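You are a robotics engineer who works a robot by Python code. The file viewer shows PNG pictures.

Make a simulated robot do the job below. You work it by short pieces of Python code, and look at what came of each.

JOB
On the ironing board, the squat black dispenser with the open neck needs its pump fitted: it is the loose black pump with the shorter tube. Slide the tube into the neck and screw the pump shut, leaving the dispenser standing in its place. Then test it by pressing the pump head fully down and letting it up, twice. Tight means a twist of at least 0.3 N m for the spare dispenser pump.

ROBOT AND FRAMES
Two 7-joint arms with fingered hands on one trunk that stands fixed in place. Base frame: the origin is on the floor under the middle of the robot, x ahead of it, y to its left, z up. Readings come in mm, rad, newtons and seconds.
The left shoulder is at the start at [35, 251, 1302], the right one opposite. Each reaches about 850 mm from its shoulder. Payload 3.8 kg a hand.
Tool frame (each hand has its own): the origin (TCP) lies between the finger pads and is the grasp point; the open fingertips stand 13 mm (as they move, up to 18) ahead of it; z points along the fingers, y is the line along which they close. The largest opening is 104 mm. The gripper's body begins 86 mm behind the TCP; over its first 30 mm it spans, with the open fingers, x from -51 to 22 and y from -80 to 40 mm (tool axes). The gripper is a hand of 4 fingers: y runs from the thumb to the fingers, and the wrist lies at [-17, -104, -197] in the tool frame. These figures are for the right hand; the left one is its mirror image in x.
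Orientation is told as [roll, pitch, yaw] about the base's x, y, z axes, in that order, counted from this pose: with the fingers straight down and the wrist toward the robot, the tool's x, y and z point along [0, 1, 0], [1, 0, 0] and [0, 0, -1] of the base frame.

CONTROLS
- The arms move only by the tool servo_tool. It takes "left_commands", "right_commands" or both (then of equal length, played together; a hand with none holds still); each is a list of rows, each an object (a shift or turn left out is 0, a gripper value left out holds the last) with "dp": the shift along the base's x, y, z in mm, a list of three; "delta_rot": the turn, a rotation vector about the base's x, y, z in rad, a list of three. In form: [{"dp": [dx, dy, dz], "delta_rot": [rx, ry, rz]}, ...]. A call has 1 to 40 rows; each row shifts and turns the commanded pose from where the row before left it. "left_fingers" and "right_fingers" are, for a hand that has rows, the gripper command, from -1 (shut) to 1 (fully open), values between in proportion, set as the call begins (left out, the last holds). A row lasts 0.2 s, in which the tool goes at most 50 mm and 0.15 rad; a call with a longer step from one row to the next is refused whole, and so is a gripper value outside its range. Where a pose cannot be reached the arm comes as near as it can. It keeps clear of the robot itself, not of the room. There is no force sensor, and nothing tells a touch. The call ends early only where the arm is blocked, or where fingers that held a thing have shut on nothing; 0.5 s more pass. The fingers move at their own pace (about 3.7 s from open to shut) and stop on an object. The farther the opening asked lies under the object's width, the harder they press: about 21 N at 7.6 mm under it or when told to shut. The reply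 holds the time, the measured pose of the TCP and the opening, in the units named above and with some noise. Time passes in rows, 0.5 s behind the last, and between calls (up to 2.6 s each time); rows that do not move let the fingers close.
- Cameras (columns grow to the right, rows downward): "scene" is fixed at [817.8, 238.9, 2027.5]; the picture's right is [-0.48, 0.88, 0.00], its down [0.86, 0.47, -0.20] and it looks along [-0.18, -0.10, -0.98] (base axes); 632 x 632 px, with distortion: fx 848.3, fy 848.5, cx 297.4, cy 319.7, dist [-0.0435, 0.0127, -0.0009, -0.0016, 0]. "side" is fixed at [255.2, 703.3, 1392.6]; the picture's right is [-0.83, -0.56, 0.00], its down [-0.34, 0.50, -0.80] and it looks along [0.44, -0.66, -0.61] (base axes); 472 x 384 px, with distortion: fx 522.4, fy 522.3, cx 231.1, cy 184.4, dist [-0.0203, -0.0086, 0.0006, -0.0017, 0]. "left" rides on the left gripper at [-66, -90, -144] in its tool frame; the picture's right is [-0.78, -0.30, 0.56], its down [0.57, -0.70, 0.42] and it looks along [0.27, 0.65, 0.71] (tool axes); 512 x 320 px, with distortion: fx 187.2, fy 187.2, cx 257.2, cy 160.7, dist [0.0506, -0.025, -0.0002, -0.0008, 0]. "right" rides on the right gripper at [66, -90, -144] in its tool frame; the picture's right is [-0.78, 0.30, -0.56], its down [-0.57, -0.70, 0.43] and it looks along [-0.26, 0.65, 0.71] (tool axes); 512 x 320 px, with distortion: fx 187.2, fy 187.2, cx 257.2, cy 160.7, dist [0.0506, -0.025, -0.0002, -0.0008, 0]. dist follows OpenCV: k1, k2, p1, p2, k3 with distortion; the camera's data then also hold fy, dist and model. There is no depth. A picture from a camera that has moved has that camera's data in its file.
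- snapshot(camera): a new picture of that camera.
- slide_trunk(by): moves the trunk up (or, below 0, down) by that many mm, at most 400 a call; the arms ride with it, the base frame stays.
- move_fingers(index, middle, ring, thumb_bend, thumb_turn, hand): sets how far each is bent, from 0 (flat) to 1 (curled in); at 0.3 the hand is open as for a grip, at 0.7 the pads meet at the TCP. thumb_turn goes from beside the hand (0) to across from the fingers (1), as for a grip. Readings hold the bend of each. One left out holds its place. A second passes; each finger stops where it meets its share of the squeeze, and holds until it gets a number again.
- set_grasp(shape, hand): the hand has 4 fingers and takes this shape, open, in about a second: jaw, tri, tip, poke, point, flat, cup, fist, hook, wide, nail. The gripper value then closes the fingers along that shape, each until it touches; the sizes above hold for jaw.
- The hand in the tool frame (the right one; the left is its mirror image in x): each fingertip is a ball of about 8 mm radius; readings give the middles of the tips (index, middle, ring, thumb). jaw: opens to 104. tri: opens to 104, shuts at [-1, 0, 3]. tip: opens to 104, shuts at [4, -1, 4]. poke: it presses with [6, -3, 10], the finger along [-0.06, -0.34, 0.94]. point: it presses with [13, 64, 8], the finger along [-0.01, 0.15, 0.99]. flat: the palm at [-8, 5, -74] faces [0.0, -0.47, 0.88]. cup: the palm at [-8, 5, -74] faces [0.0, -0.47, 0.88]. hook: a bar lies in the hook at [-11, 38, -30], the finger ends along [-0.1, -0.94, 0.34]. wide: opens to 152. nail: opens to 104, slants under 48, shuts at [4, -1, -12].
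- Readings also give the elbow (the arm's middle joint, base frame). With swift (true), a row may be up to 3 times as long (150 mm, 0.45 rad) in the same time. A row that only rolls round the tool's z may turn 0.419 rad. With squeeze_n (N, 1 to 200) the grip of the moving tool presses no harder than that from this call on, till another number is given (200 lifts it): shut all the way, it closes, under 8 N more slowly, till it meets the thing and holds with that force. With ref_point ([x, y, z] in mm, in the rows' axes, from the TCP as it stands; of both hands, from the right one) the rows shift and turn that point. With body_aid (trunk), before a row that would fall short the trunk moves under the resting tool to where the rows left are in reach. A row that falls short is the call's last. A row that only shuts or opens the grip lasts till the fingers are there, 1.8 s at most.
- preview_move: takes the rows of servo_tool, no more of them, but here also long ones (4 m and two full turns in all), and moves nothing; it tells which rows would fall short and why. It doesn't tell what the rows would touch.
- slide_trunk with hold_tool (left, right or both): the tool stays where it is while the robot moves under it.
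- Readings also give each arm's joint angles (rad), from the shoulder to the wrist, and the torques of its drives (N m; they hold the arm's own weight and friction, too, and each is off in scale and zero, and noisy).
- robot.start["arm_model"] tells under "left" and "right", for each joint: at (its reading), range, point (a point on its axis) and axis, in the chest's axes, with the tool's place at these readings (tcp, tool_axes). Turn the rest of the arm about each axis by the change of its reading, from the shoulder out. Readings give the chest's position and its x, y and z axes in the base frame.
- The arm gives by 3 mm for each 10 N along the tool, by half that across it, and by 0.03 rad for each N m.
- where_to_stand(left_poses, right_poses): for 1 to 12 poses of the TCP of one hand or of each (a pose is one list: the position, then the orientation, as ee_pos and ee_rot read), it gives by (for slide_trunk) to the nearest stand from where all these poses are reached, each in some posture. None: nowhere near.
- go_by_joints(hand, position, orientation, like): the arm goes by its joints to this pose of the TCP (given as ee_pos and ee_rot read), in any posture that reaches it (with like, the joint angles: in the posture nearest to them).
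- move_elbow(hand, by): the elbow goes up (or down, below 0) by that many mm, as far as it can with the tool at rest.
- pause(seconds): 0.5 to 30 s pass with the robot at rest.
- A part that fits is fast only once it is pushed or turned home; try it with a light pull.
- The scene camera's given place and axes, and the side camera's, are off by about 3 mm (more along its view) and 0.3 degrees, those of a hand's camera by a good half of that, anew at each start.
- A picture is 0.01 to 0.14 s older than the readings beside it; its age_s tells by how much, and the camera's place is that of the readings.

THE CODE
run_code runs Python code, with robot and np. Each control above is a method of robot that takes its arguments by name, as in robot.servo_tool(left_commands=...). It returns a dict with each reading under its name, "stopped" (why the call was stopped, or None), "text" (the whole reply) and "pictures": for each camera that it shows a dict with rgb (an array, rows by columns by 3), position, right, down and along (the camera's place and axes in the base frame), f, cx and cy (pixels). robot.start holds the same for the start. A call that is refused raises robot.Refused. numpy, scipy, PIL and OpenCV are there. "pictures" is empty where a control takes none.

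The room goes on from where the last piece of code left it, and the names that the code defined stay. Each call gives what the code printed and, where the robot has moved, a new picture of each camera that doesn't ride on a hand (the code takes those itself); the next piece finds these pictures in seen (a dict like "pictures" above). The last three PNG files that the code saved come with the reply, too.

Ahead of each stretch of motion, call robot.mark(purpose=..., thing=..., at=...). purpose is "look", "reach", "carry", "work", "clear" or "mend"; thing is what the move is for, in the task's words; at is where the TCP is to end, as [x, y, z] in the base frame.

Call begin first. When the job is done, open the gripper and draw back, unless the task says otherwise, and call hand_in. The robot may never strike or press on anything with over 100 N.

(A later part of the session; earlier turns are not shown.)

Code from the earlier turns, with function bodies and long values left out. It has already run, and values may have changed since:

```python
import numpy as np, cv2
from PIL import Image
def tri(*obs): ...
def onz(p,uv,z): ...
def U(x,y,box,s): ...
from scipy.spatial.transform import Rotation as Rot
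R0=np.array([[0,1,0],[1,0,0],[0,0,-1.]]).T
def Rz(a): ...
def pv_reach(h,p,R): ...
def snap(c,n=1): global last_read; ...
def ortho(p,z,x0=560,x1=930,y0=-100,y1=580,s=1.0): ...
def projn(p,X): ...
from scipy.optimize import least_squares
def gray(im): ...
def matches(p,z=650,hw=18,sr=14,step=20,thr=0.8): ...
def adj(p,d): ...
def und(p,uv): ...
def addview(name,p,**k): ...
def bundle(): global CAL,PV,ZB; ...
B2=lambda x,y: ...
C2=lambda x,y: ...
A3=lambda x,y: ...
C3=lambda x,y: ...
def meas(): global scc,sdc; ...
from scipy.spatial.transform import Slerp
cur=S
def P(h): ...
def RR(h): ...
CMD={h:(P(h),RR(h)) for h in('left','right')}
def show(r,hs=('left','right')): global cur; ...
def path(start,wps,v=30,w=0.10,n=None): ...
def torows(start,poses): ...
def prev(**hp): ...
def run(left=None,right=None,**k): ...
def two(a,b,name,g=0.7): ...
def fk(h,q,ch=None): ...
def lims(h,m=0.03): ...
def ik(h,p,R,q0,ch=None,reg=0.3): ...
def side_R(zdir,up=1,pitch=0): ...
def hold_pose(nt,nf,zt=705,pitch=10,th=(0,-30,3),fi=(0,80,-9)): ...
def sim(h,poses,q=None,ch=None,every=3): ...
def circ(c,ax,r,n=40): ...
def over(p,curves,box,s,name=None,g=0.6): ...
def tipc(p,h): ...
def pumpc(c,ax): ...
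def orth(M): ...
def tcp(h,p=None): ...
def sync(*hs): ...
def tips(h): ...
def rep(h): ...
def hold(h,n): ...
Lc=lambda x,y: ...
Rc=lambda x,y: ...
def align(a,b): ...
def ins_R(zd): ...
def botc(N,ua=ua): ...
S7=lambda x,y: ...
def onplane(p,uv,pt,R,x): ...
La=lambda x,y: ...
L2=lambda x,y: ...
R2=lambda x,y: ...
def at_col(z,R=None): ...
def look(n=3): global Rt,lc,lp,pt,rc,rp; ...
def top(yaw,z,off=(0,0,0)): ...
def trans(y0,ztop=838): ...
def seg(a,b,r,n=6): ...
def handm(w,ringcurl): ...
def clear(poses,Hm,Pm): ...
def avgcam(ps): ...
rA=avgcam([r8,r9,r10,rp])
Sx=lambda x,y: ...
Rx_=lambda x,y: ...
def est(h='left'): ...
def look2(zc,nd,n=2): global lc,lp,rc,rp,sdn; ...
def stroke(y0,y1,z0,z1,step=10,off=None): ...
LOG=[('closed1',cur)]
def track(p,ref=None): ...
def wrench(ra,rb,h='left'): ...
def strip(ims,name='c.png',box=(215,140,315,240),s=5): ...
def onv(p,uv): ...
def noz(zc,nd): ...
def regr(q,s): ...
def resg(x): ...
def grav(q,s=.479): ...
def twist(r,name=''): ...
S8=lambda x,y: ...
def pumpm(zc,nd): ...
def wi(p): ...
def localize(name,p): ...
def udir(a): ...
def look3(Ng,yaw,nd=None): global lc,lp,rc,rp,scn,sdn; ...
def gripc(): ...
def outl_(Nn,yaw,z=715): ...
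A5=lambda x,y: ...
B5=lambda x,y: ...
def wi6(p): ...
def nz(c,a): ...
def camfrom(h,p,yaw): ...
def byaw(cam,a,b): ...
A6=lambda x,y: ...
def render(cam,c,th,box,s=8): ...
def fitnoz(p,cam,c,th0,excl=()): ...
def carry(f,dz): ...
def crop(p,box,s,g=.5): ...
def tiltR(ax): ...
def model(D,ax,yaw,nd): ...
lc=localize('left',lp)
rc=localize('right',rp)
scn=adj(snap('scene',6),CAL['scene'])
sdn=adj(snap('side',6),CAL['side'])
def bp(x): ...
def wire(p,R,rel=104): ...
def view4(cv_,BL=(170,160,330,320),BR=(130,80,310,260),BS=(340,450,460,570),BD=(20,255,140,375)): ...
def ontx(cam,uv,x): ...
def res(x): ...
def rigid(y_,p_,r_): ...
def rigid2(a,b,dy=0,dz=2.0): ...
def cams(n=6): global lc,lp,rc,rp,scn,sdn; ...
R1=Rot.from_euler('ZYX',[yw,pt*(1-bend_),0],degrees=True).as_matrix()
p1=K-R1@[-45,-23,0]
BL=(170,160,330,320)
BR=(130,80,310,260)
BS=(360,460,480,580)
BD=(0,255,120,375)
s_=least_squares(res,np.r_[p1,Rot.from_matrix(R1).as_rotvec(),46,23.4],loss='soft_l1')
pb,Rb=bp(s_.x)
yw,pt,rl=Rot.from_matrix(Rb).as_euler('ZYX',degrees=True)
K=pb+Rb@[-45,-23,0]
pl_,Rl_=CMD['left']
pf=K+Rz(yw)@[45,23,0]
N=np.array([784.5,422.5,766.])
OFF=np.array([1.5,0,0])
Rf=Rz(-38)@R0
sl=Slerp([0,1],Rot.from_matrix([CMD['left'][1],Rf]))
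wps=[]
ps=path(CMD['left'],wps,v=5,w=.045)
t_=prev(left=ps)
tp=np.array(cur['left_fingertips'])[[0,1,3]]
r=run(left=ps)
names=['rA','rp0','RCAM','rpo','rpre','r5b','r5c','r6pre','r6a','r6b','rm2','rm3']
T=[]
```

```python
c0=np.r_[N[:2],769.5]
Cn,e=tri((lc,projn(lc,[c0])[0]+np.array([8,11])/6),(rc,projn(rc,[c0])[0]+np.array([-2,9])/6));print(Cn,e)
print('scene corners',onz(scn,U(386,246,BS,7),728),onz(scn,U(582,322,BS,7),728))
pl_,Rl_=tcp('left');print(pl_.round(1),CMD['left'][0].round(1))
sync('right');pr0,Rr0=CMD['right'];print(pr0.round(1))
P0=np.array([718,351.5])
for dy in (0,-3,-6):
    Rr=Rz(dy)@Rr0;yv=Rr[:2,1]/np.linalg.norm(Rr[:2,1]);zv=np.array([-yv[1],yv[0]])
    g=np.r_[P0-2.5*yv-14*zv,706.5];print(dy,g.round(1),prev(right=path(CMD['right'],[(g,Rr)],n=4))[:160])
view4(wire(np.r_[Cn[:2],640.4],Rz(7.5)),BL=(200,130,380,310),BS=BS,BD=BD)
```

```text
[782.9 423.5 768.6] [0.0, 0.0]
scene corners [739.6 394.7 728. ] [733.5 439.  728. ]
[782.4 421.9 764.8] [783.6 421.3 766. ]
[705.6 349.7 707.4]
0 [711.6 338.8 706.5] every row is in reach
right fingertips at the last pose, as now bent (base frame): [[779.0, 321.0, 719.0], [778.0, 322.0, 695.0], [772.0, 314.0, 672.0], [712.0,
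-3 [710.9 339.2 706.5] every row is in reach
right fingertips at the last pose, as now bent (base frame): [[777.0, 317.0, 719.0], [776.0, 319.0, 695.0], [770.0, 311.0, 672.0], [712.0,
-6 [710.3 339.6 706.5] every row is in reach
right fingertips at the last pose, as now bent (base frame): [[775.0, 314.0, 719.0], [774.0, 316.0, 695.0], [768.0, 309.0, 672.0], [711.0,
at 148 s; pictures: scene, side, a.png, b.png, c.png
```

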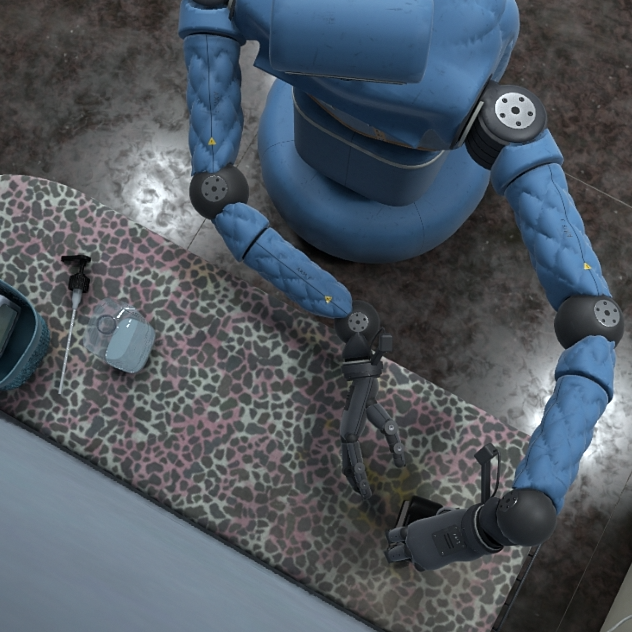

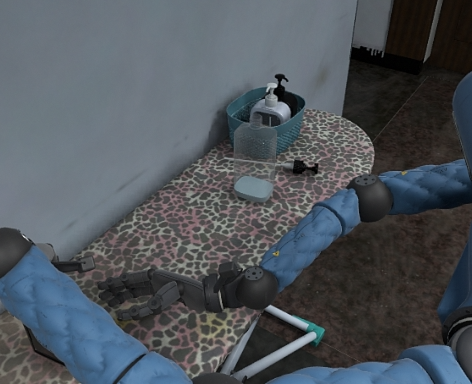

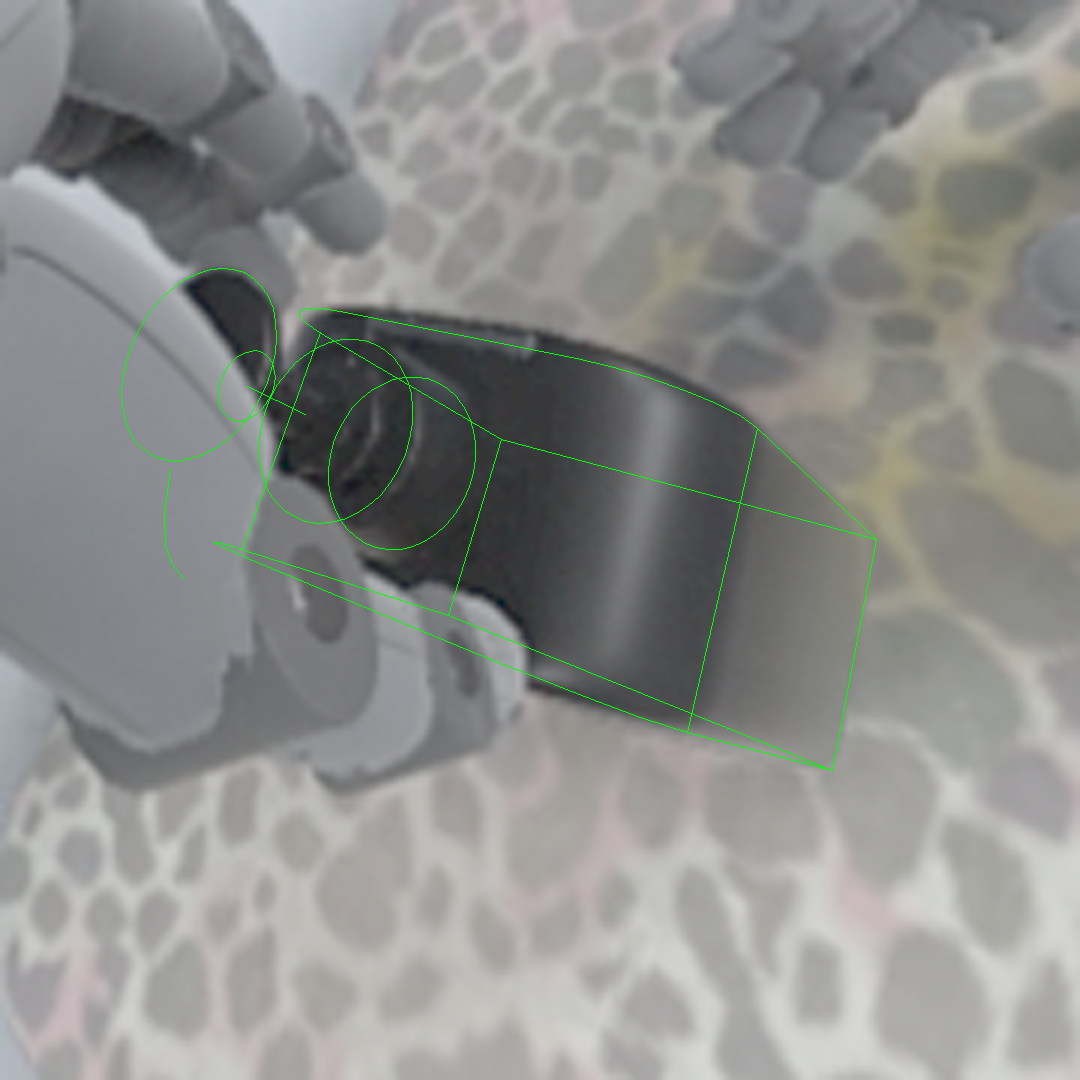

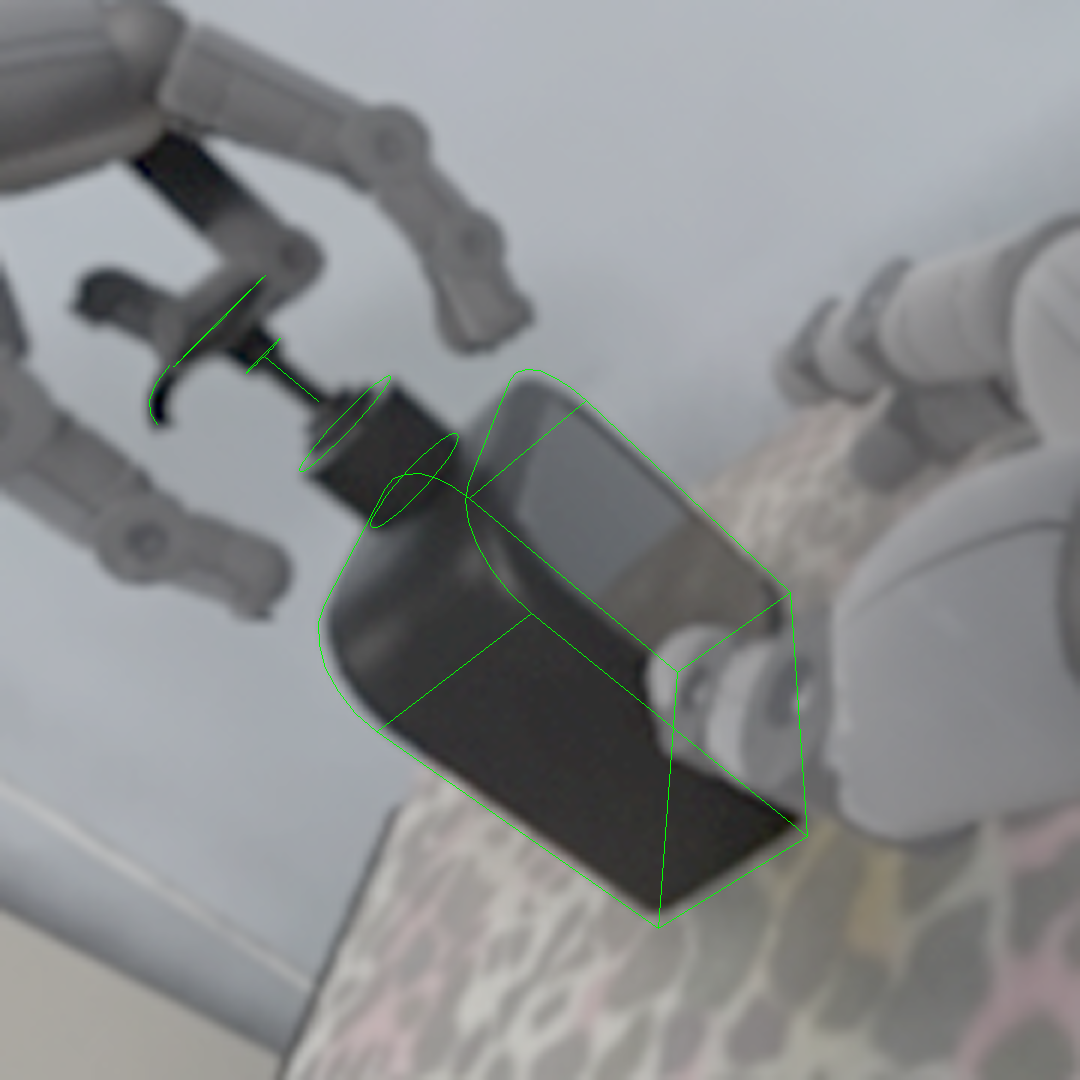

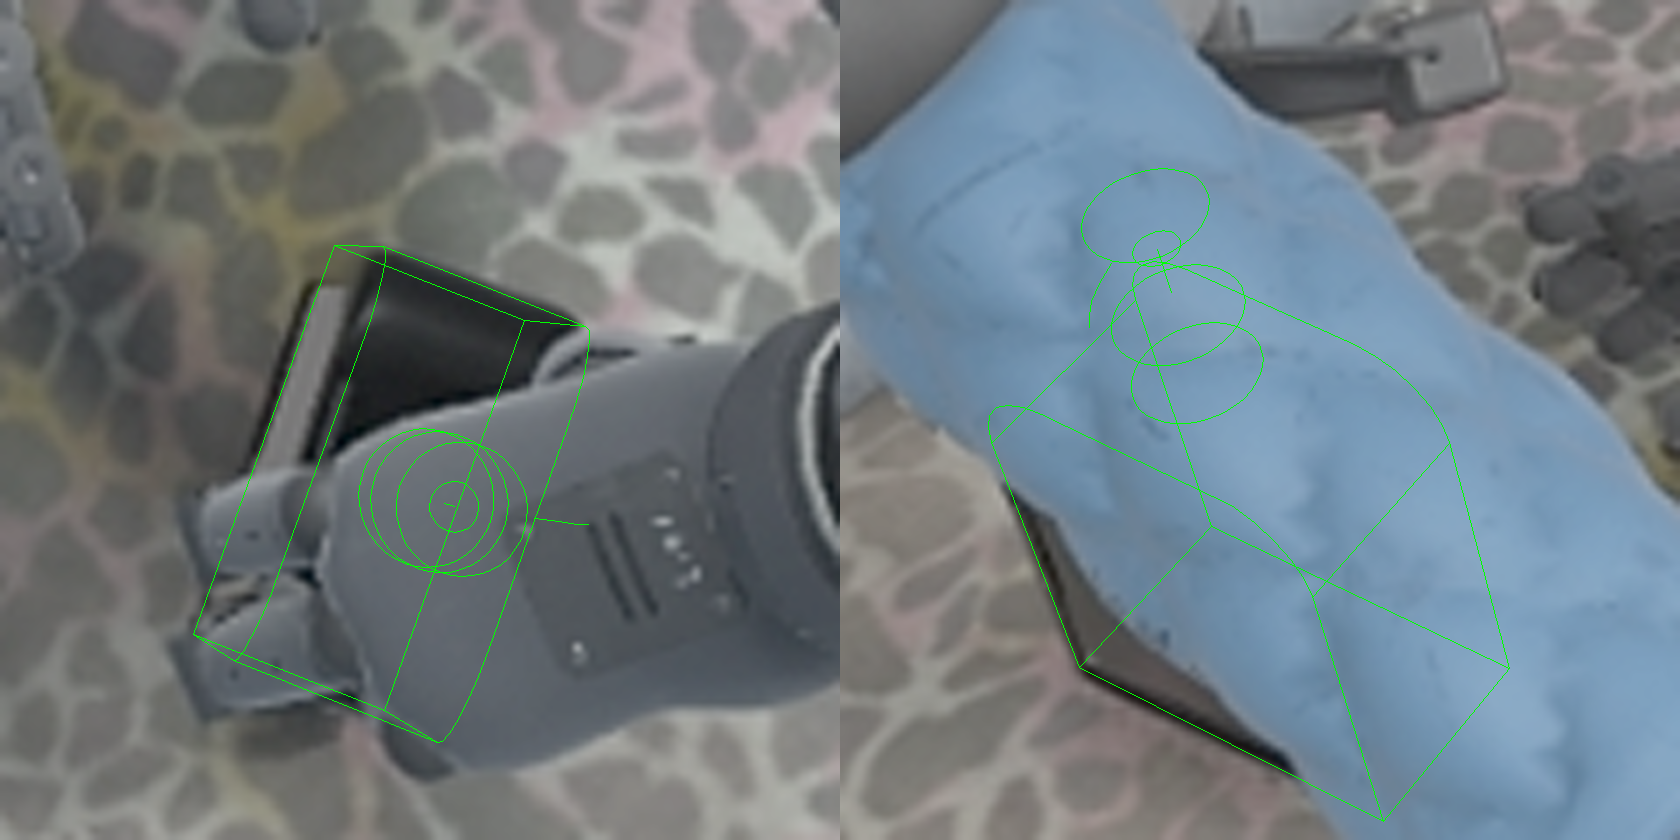

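```python
okd=-6
for dy in (-9,-12,-15,-18,-22):
    Rr=Rz(dy)@Rr0;yv=Rr[:2,1]/np.linalg.norm(Rr[:2,1]);zv=np.array([-yv[1],yv[0]])
    g=np.r_[P0-2.5*yv-14*zv,706.5];t_=prev(right=path(CMD['right'],[(g,Rr)],n=6));print(dy,g.round(1),t_[:140].split('\n')[0])
    if t_.startswith('every'): okd=dy
    else: break
dy=min(0,okd+5)
Rr=Rz(dy)@Rr0;yv=Rr[:2,1]/np.linalg.norm(Rr[:2,1]);zv=np.array([-yv[1],yv[0]]);g=np.r_[P0-2.5*yv-14*zv,706.5];print('use',dy,g)
gl=(CMD['left'][0]+[-0.5,1.5,0.8],CMD['left'][1])
robot.mark(purpose='mend',thing='squat black dispenser',at=gl[0].tolist())
r=run(left=path(CMD['left'],[gl],n=3)+[gl]*7,right=path(CMD['right'],[(g,Rr)],n=7)+[(g,Rr)]*3,left_fingers=-1,right_fingers=0.85,squeeze_n=200)
LOG.append(('closed9',r));twist(r);gripc();print(r['right_shape'])
cams()
view4(wire(np.r_[Cn[:2],640.4],Rz(7.5)),BL=(200,130,380,310),BR=(110,80,290,260),BS=BS,BD=BD)
```

```text
-9 [709.7 340.  706.5] every row is in reach
-12 [709.1 340.4 706.5] right hand would fall short: row 3 (row 3: joint 2, 7 at its end (1 is at the shoulder); short by 2.0 mm and 0.052 rad; no clear posture rea
use -4 [710.69777485 339.29641414 706.5       ]
t 150.8 stopped None
left [782.5, 421.8, 766.9] [ -0.2  -0.1 -38.2] w 21.6 q [2.204, 0.881, -1.349, 0.934, 1.815, -1.349, -0.607] elbow [418.4, 479.8, 882.1] 
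   bend [0.63, 0.63, 1.0, 0.6, 1.0] tips [[-8.5, 16.9, 4.6], [11.6, 17.4, 4.0], [29.5, -5.6, -63.2], [0.2, -22.5, 2.7]] tq [14.61, -1.7, 8.61, 0.8, 0.64, 0.51, 0.03]
right [711.1, 341.3, 705.2] [ 79.1  -0.1 -20.4] w 93.2 q [1.782, -0.401, -1.611, 1.014, -0.131, -0.866, 2.998] elbow [469.5, -98.4, 760.8] 
   bend [0.33, 0.33, 0.33, 0.35, 0.98] tips [[12.1, 56.0, 4.2], [-11.2, 56.5, 3.7], [-33.6, 55.4, 0.4], [0.2, -56.6, 2.6]] tq [14.7, -3.99, 6.71, 2.3, -0.87, 0.04, -0.06]
chest [182.7, 3.6, 848.6] [0.4783, 0.0019, 0.8782] [0.0, 756.0]
  * left joints allow a turn about the tool's z of [0.349, -2.443]
  * right joints allow a turn about the tool's z of [0.0, -0.698]
left err [-0.6 -1.   0.1] [-0.22  0.1  -0.16]
right err [ 0.4  2.  -1.3] [ 0.08 -0.14  0.37]
 d [ 0.21 -0.05  0.13  0.23  0.02 -0.02 -0.03] F tool [-0.1 -0.  -0.3] T [0.018 0.007 0.038] sd Tz 0.034
grip centre [ 2.  -1.4] 21.1
jaw
left 151 [ 0.6 -0.4  0.4  1.  -1.  -0.6] tcp [782.6 421.9 765.1]
right 75 [-0.5 -0.2  0.5 -1.3  1.3 -0.5] tcp [709.9 340.8 705.4]
at 151 s; pictures: scene, side, a.png, b.png, c.png
```

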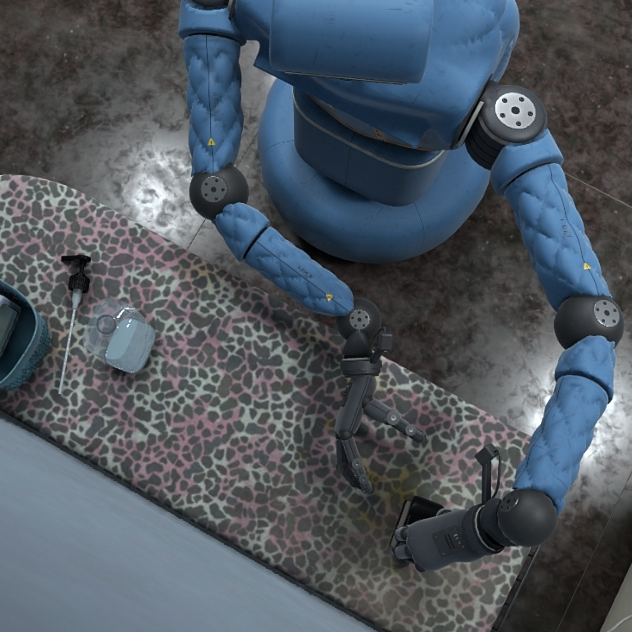

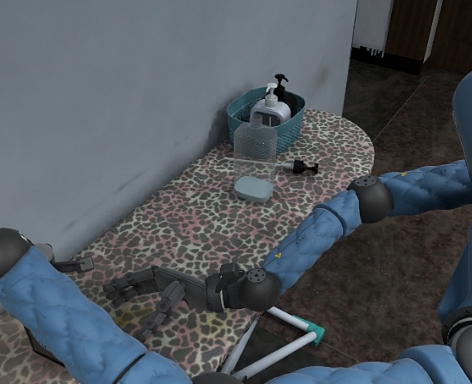

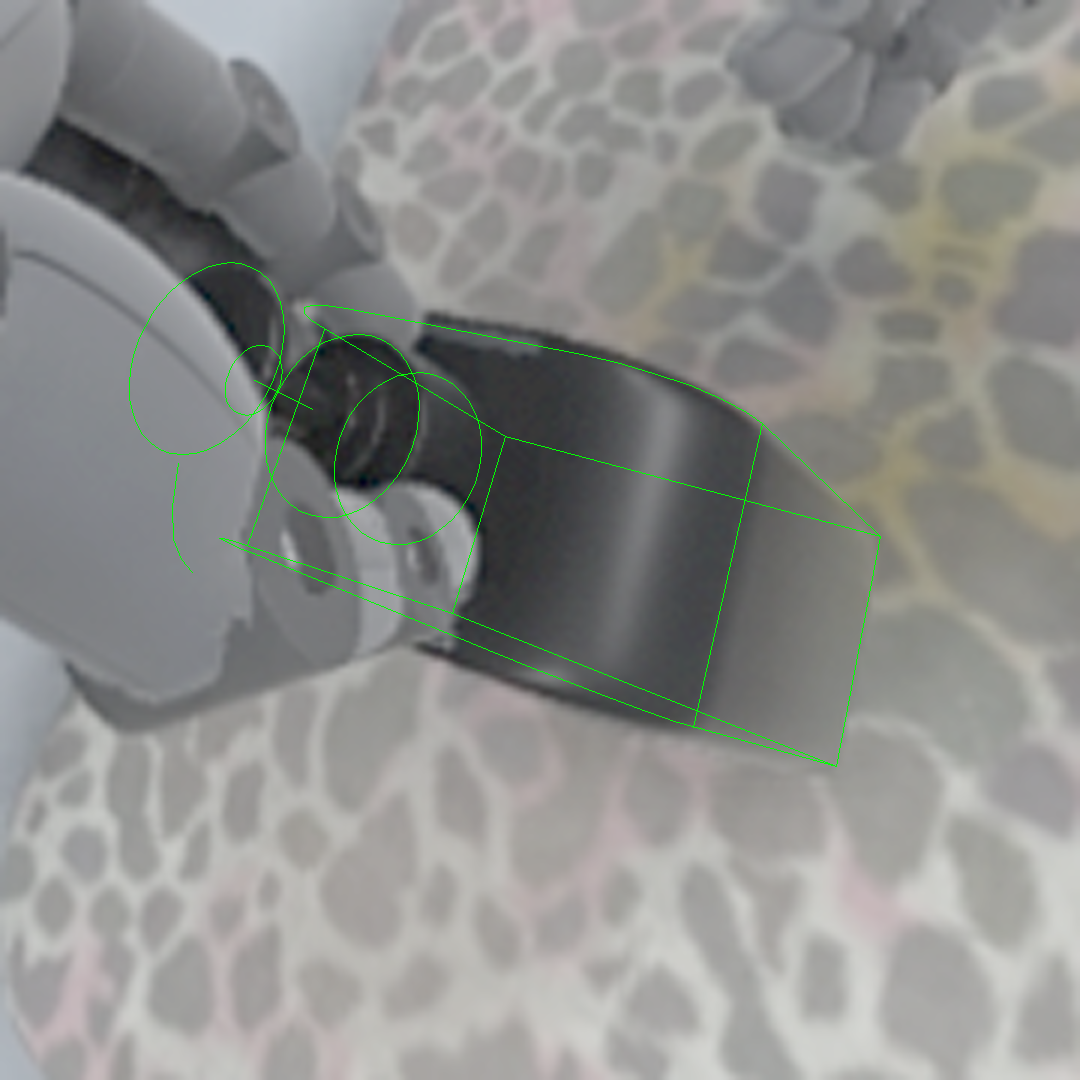

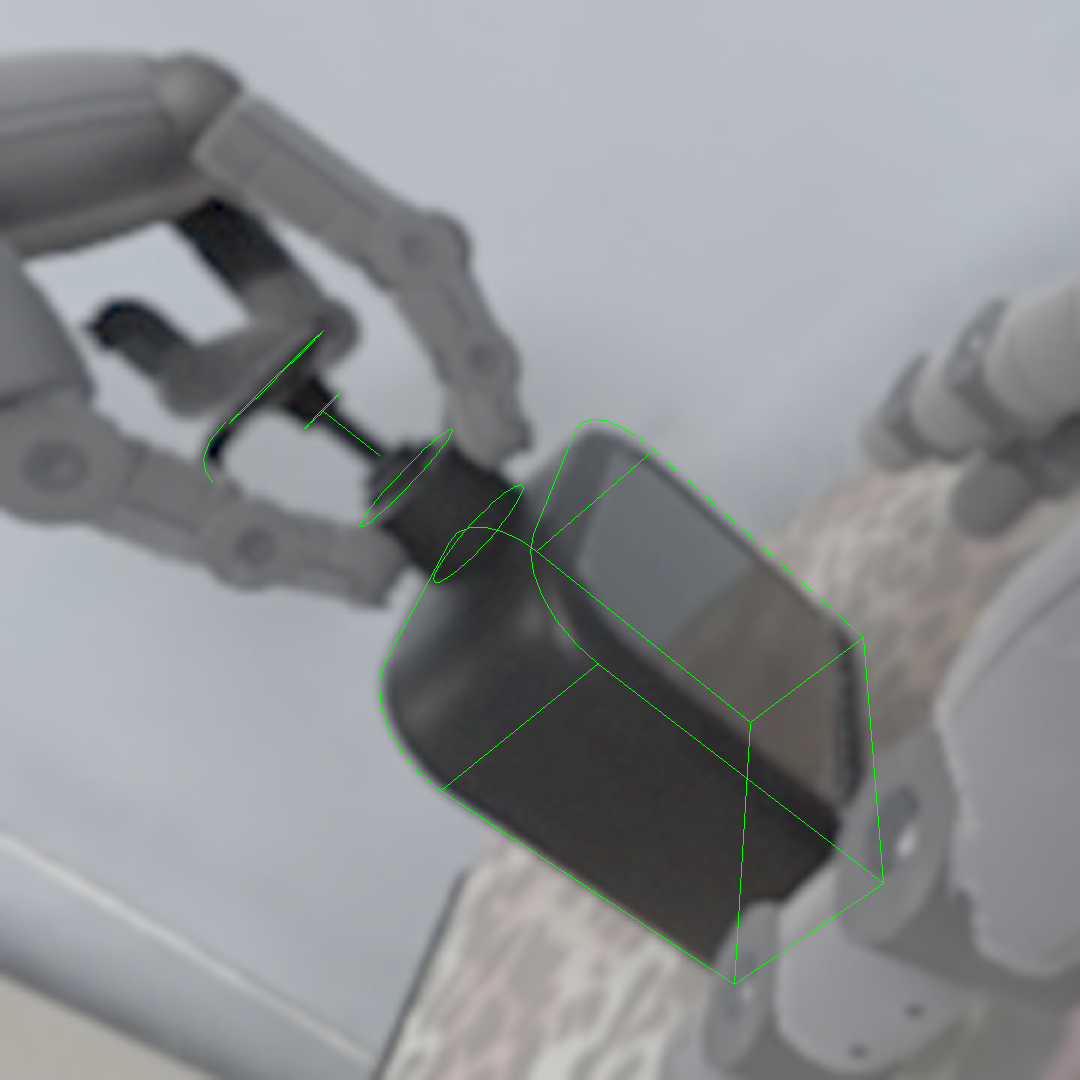

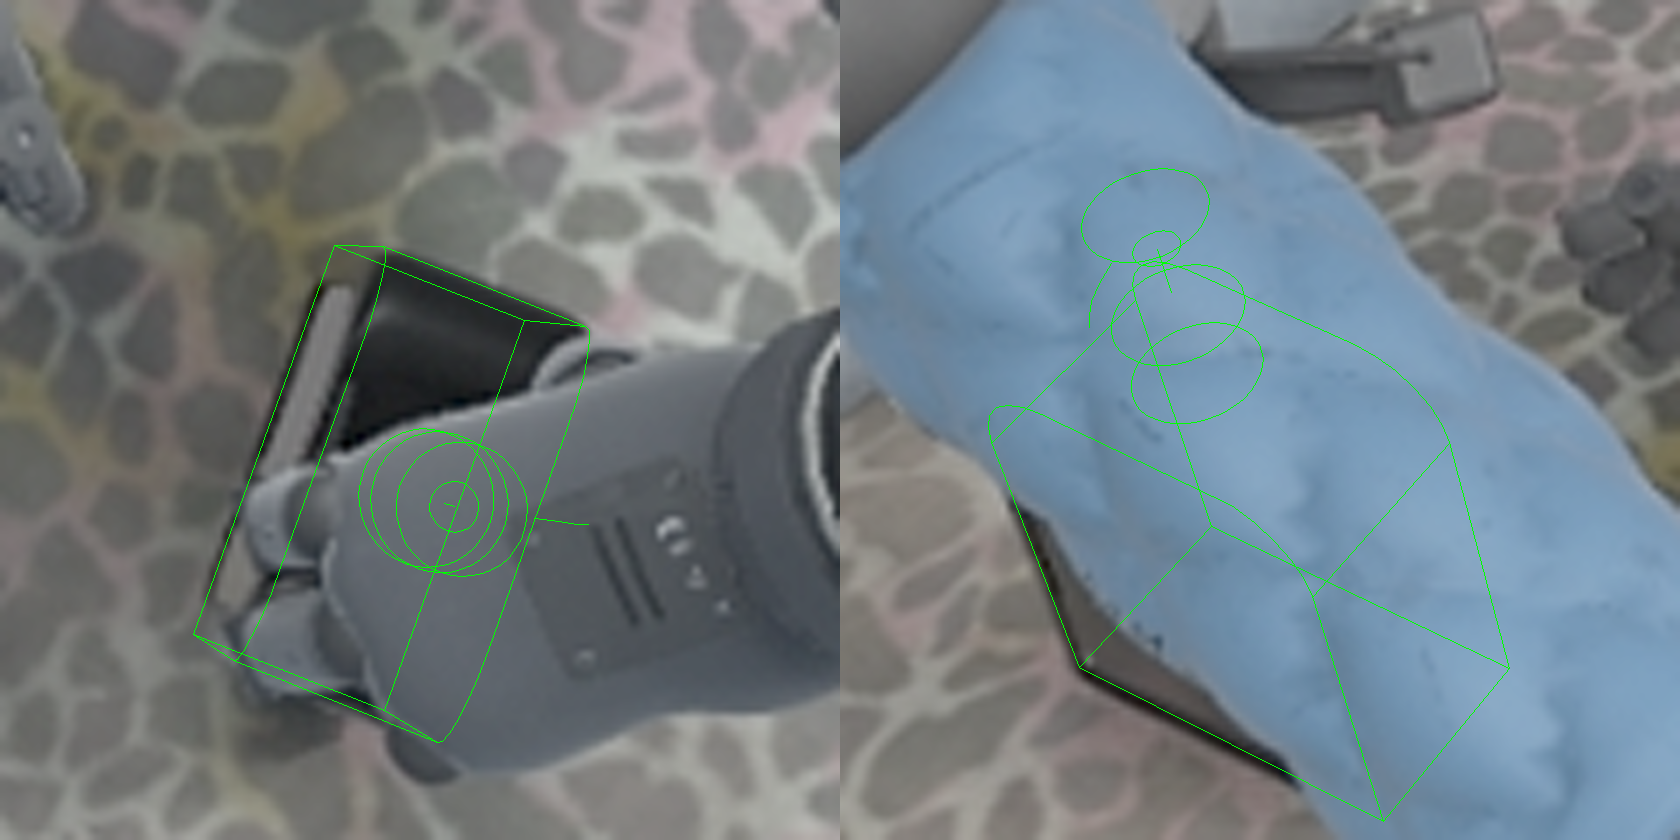

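```python
OFF=np.array([2.0,-1.4,0])
def at(x,y,z,yaw):
    R=Rz(yaw)@R0;return (np.array([x,y,z],float)-R@OFF,R)
s0=CMD['left'][0]+CMD['left'][1]@OFF;print(s0)
wps=[at(s0[0]-1,s0[1]-.5,771,-37),at(762,408,772,-15),at(735,380,772,7),at(719,354.5,770.5,12),at(717.6,352.8,765.8,12)]
ps=path(CMD['left'],wps,v=10,w=.1,n=18)
pr_,Rr_=est('right');Hr=handm(93,False)*[-1,1,1,1];X=Hr[:,:3]@Rr_.T+pr_
def bclear(X,Hr,c,yaw):
    d=(X[:,:2]-c[:2])@Rz(yaw)[:2,:2];q=np.maximum(np.abs(d)-[46.5,25],0);return (np.linalg.norm(q,axis=1)-Hr[:,3]).min()
print([(round(bclear(X,Hr,p_+R_@OFF,np.degrees(np.arctan2(R_[1,1],R_[0,1]))+45.5)),round(p_[2])) for p_,R_ in ps])
ps=path(CMD['left'],[wps[0]],n=2)+path(wps[0],wps[1:4],v=10,w=.1,n=14)+path(wps[3],[wps[4]],n=3)
t_=prev(left=ps);print(t_);assert t_.startswith('every')
robot.mark(purpose='mend',thing='squat black dispenser',at=ps[-1][0].tolist())
r=run(left=ps);LOG.append(('set9',r));twist(r);gripc()
N=np.array([717.6,352.8,766.])
cams();BS=(330,400,450,520);BD=(70,255,190,375)
view4(wire(np.r_[N[:2],640.4],Rz(57.5)),BL=(200,130,380,310),BR=(120,80,330,290),BS=BS,BD=BD)
```

```text
[783.20461568 425.25593144 766.8       ]
[(60, 770), (58, 771), (54, 772), (49, 772), (44, 772), (39, 772), (35, 772), (31, 772), (28, 772), (25, 772), (22, 772), (19, 772), (15, 772), (10, 772), (7, 771), (6, 771), (6, 769), (5, 766)]
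every row is in reach
left fingertips at the last pose, as now bent (base frame): [[737.0, 347.0, 763.0], [733.0, 365.0, 763.0], [707.0, 379.0, 830.0], [697.0, 347.0, 764.0]]
t 154.9 stopped None
left [718.6, 350.5, 767.3] [ 0.2  0.2 12. ] w 20.1 q [2.347, 1.049, -1.55, 1.761, 1.243, -1.414, 0.922] elbow [376.2, 514.4, 896.6] 
   bend [0.64, 0.63, 1.0, 0.6, 1.0] tips [[-8.4, 15.7, 4.0], [11.6, 17.4, 4.0], [29.9, -6.0, -63.5], [-1.3, -21.5, 3.3]] tq [11.55, -1.96, 10.42, -0.51, -0.78, 0.42, 0.04]
chest [182.4, 3.5, 848.6] [0.4781, 0.0017, 0.8783] [0.0, 756.0]
  * left joints allow a turn about the tool's z of [2.094, -2.094]
left err [-0.8 -0.6  1.5] [ 0.13  0.2  -0.03]
 d [-0.32  0.69  0.43  0.34 -0.06 -0.05 -0.02] F tool [ 0.4 -0.5 -0.3] T [-0.055 -0.006  0.005] sd Tz 0.033
grip centre [ 3.1 -1.4] 20.6
left 122 [ 0.7 -0.3 -0.1  0.3 -0.3  0.6] tcp [718.4 350.9 765.6]
right 75 [-0.9  0.2 -0.1 -2.4  1.6 -0. ] tcp [710.6 340.6 705.5]
at 155 s; pictures: scene, side, a.png, b.png, c.png
```

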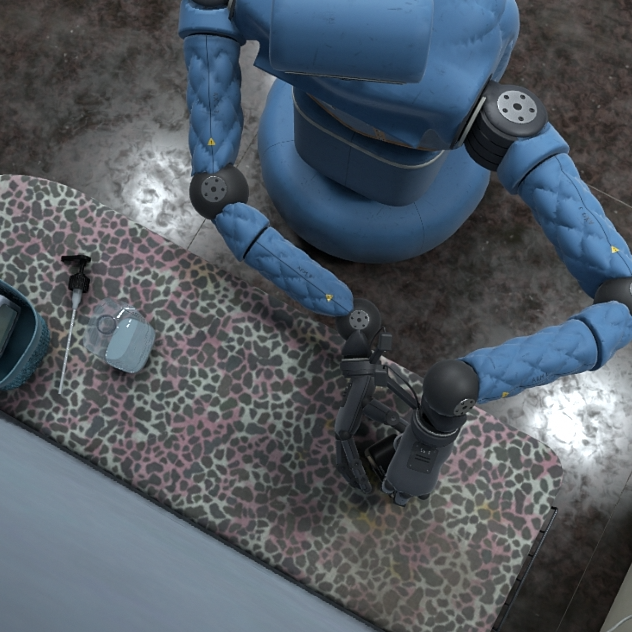

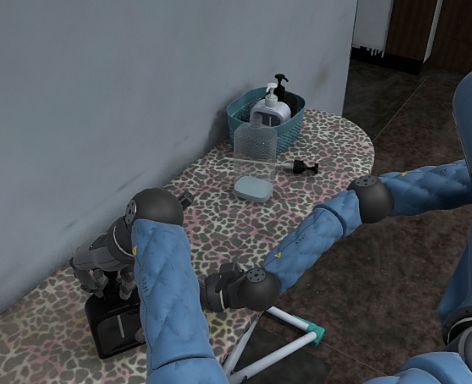

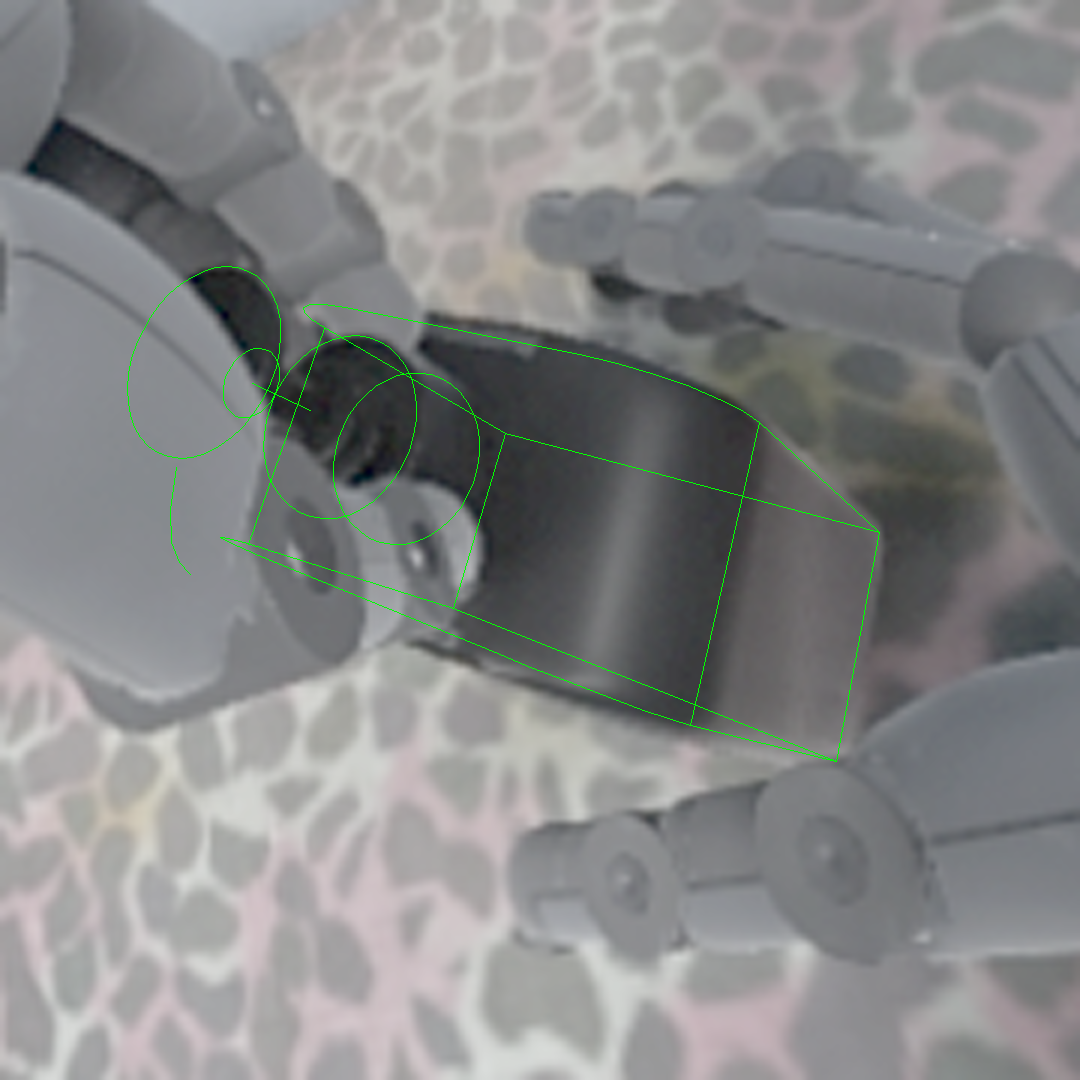

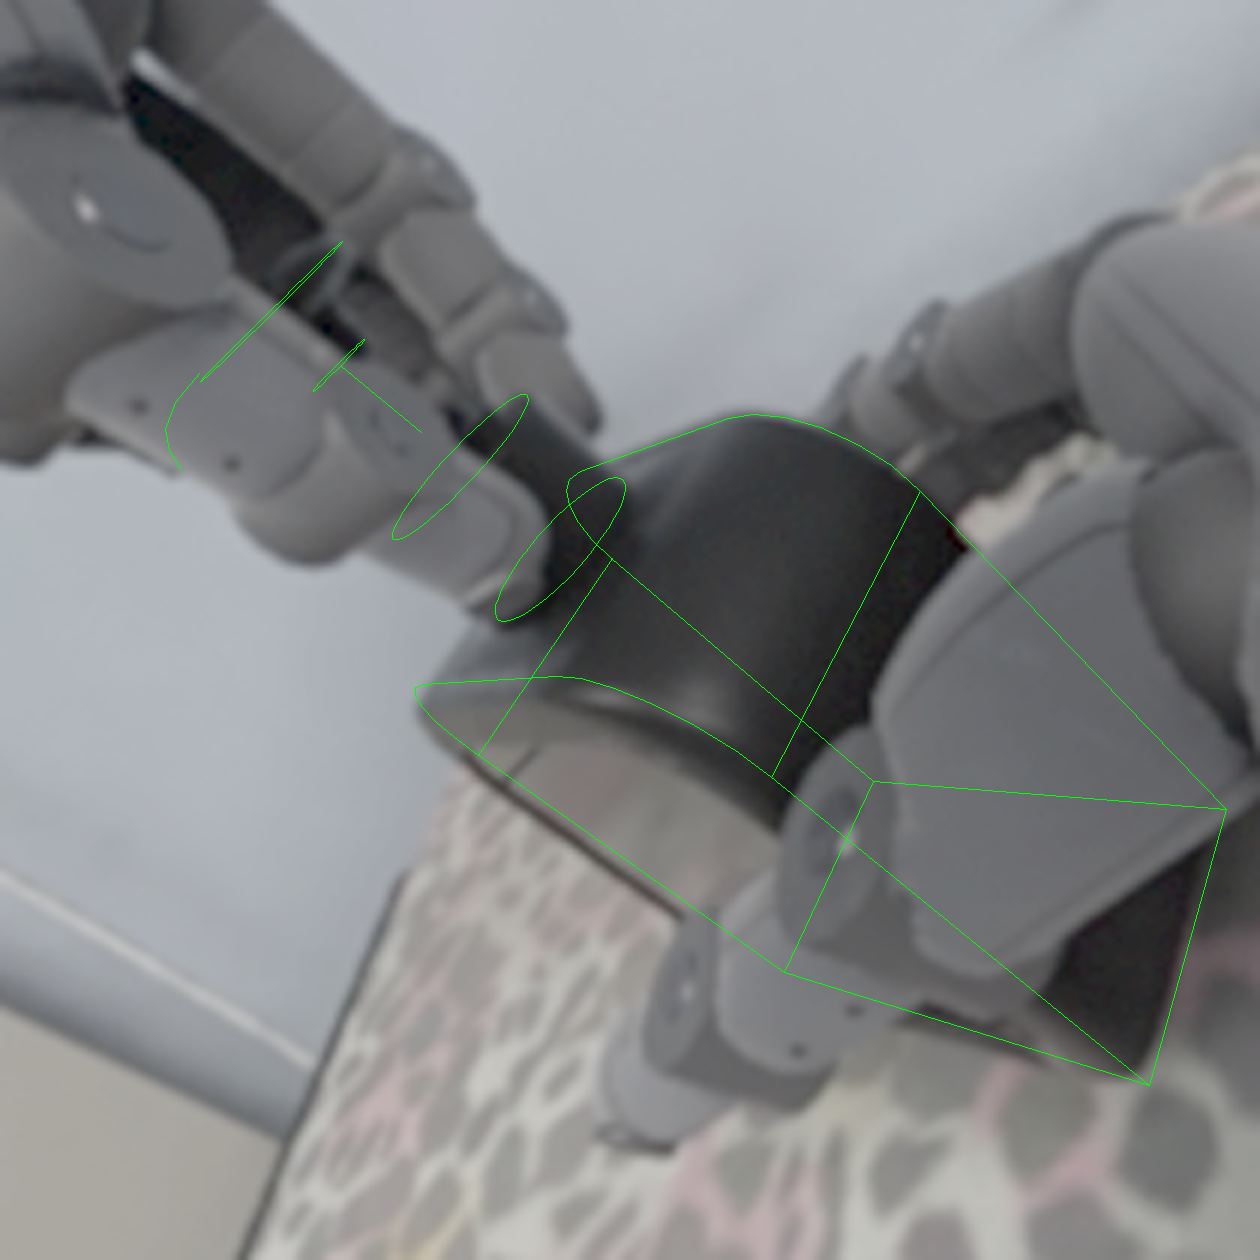

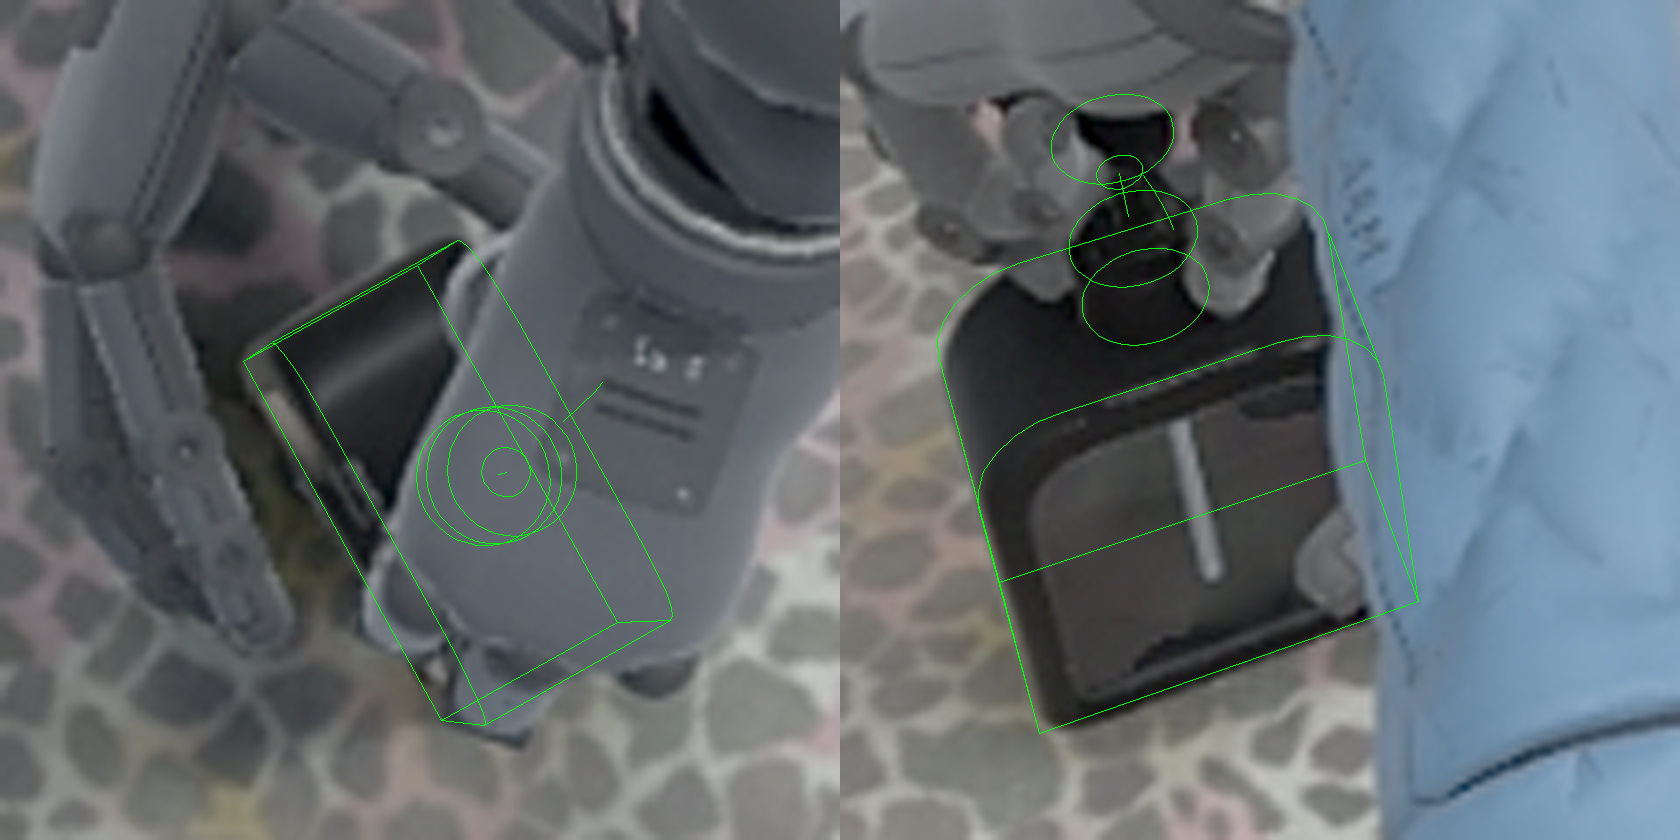

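```python
robot.mark(purpose='reach',thing='squat black dispenser',at=CMD['right'][0].tolist())
r=run(right=hold('right',9),right_fingers=-1,squeeze_n=200);LOG.append(('held9',r));show(r,['left']);twist(r);gc=gripc()
cams();pre9=dict(l=lc,r=rc,s=scn,d=sdn)
view4(wire(np.r_[N[:2],640.4],Rz(57.5)),BL=(200,130,380,310),BR=(120,80,330,290),BS=BS,BD=BD)
```

```text
t 159.5 stopped None
right [711.3, 340.2, 705.4] [ 79.1  -0.1 -20.5] w 46.1 q [1.782, -0.403, -1.611, 1.009, -0.131, -0.862, 2.998] elbow [469.1, -98.3, 761.9] 
   bend [0.52, 0.53, 0.54, 0.53, 1.0] tips [[9.4, 30.1, 4.6], [-11.1, 30.1, 3.8], [-31.3, 28.2, 0.0], [-0.1, -35.1, 3.8]] tq [14.61, -4.25, 6.64, 2.28, -0.83, 0.04, -0.01]
chest [182.4, 3.5, 848.6] [0.4781, 0.0017, 0.8783] [0.0, 756.0]
  * right joints allow a turn about the tool's z of [0.0, -0.698]
right err [ 0.6  0.9 -1.1] [ 0.08 -0.14  0.26]
t 159.5 stopped None
left [718.5, 350.5, 767.3] [ 0.3  0.2 12. ] w 20.3 q [2.347, 1.049, -1.55, 1.761, 1.243, -1.414, 0.922] elbow [376.2, 514.4, 896.6] 
   bend [0.64, 0.63, 1.0, 0.6, 1.0] tips [[-8.4, 15.7, 4.0], [11.6, 17.4, 4.0], [29.9, -6.0, -63.5], [-0.2, -21.7, 3.2]] tq [12.08, -2.16, 10.05, -0.8, -0.89, 0.41, 0.01]
chest [182.4, 3.5, 848.6] [0.4781, 0.0017, 0.8783] [0.0, 756.0]
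  * right joints allow a turn about the tool's z of [0.0, -0.698]
 d [ 0.21  0.49  0.06  0.05 -0.17 -0.06 -0.05] F tool [ 0.7 -0.  -0.4] T [-0.035  0.002  0.031] sd Tz 0.033
grip centre [ 3.1 -1.4] 20.6
left 123 [ 0.7 -0.3 -0.1  0.3 -0.3  0.6] tcp [718.4 350.9 765.6]
right 82 [-0.9  0.2 -0.1 -2.4  1.6 -0. ] tcp [710.6 340.7 705.4]
at 159 s; pictures: scene, side, a.png, b.png, c.png
```

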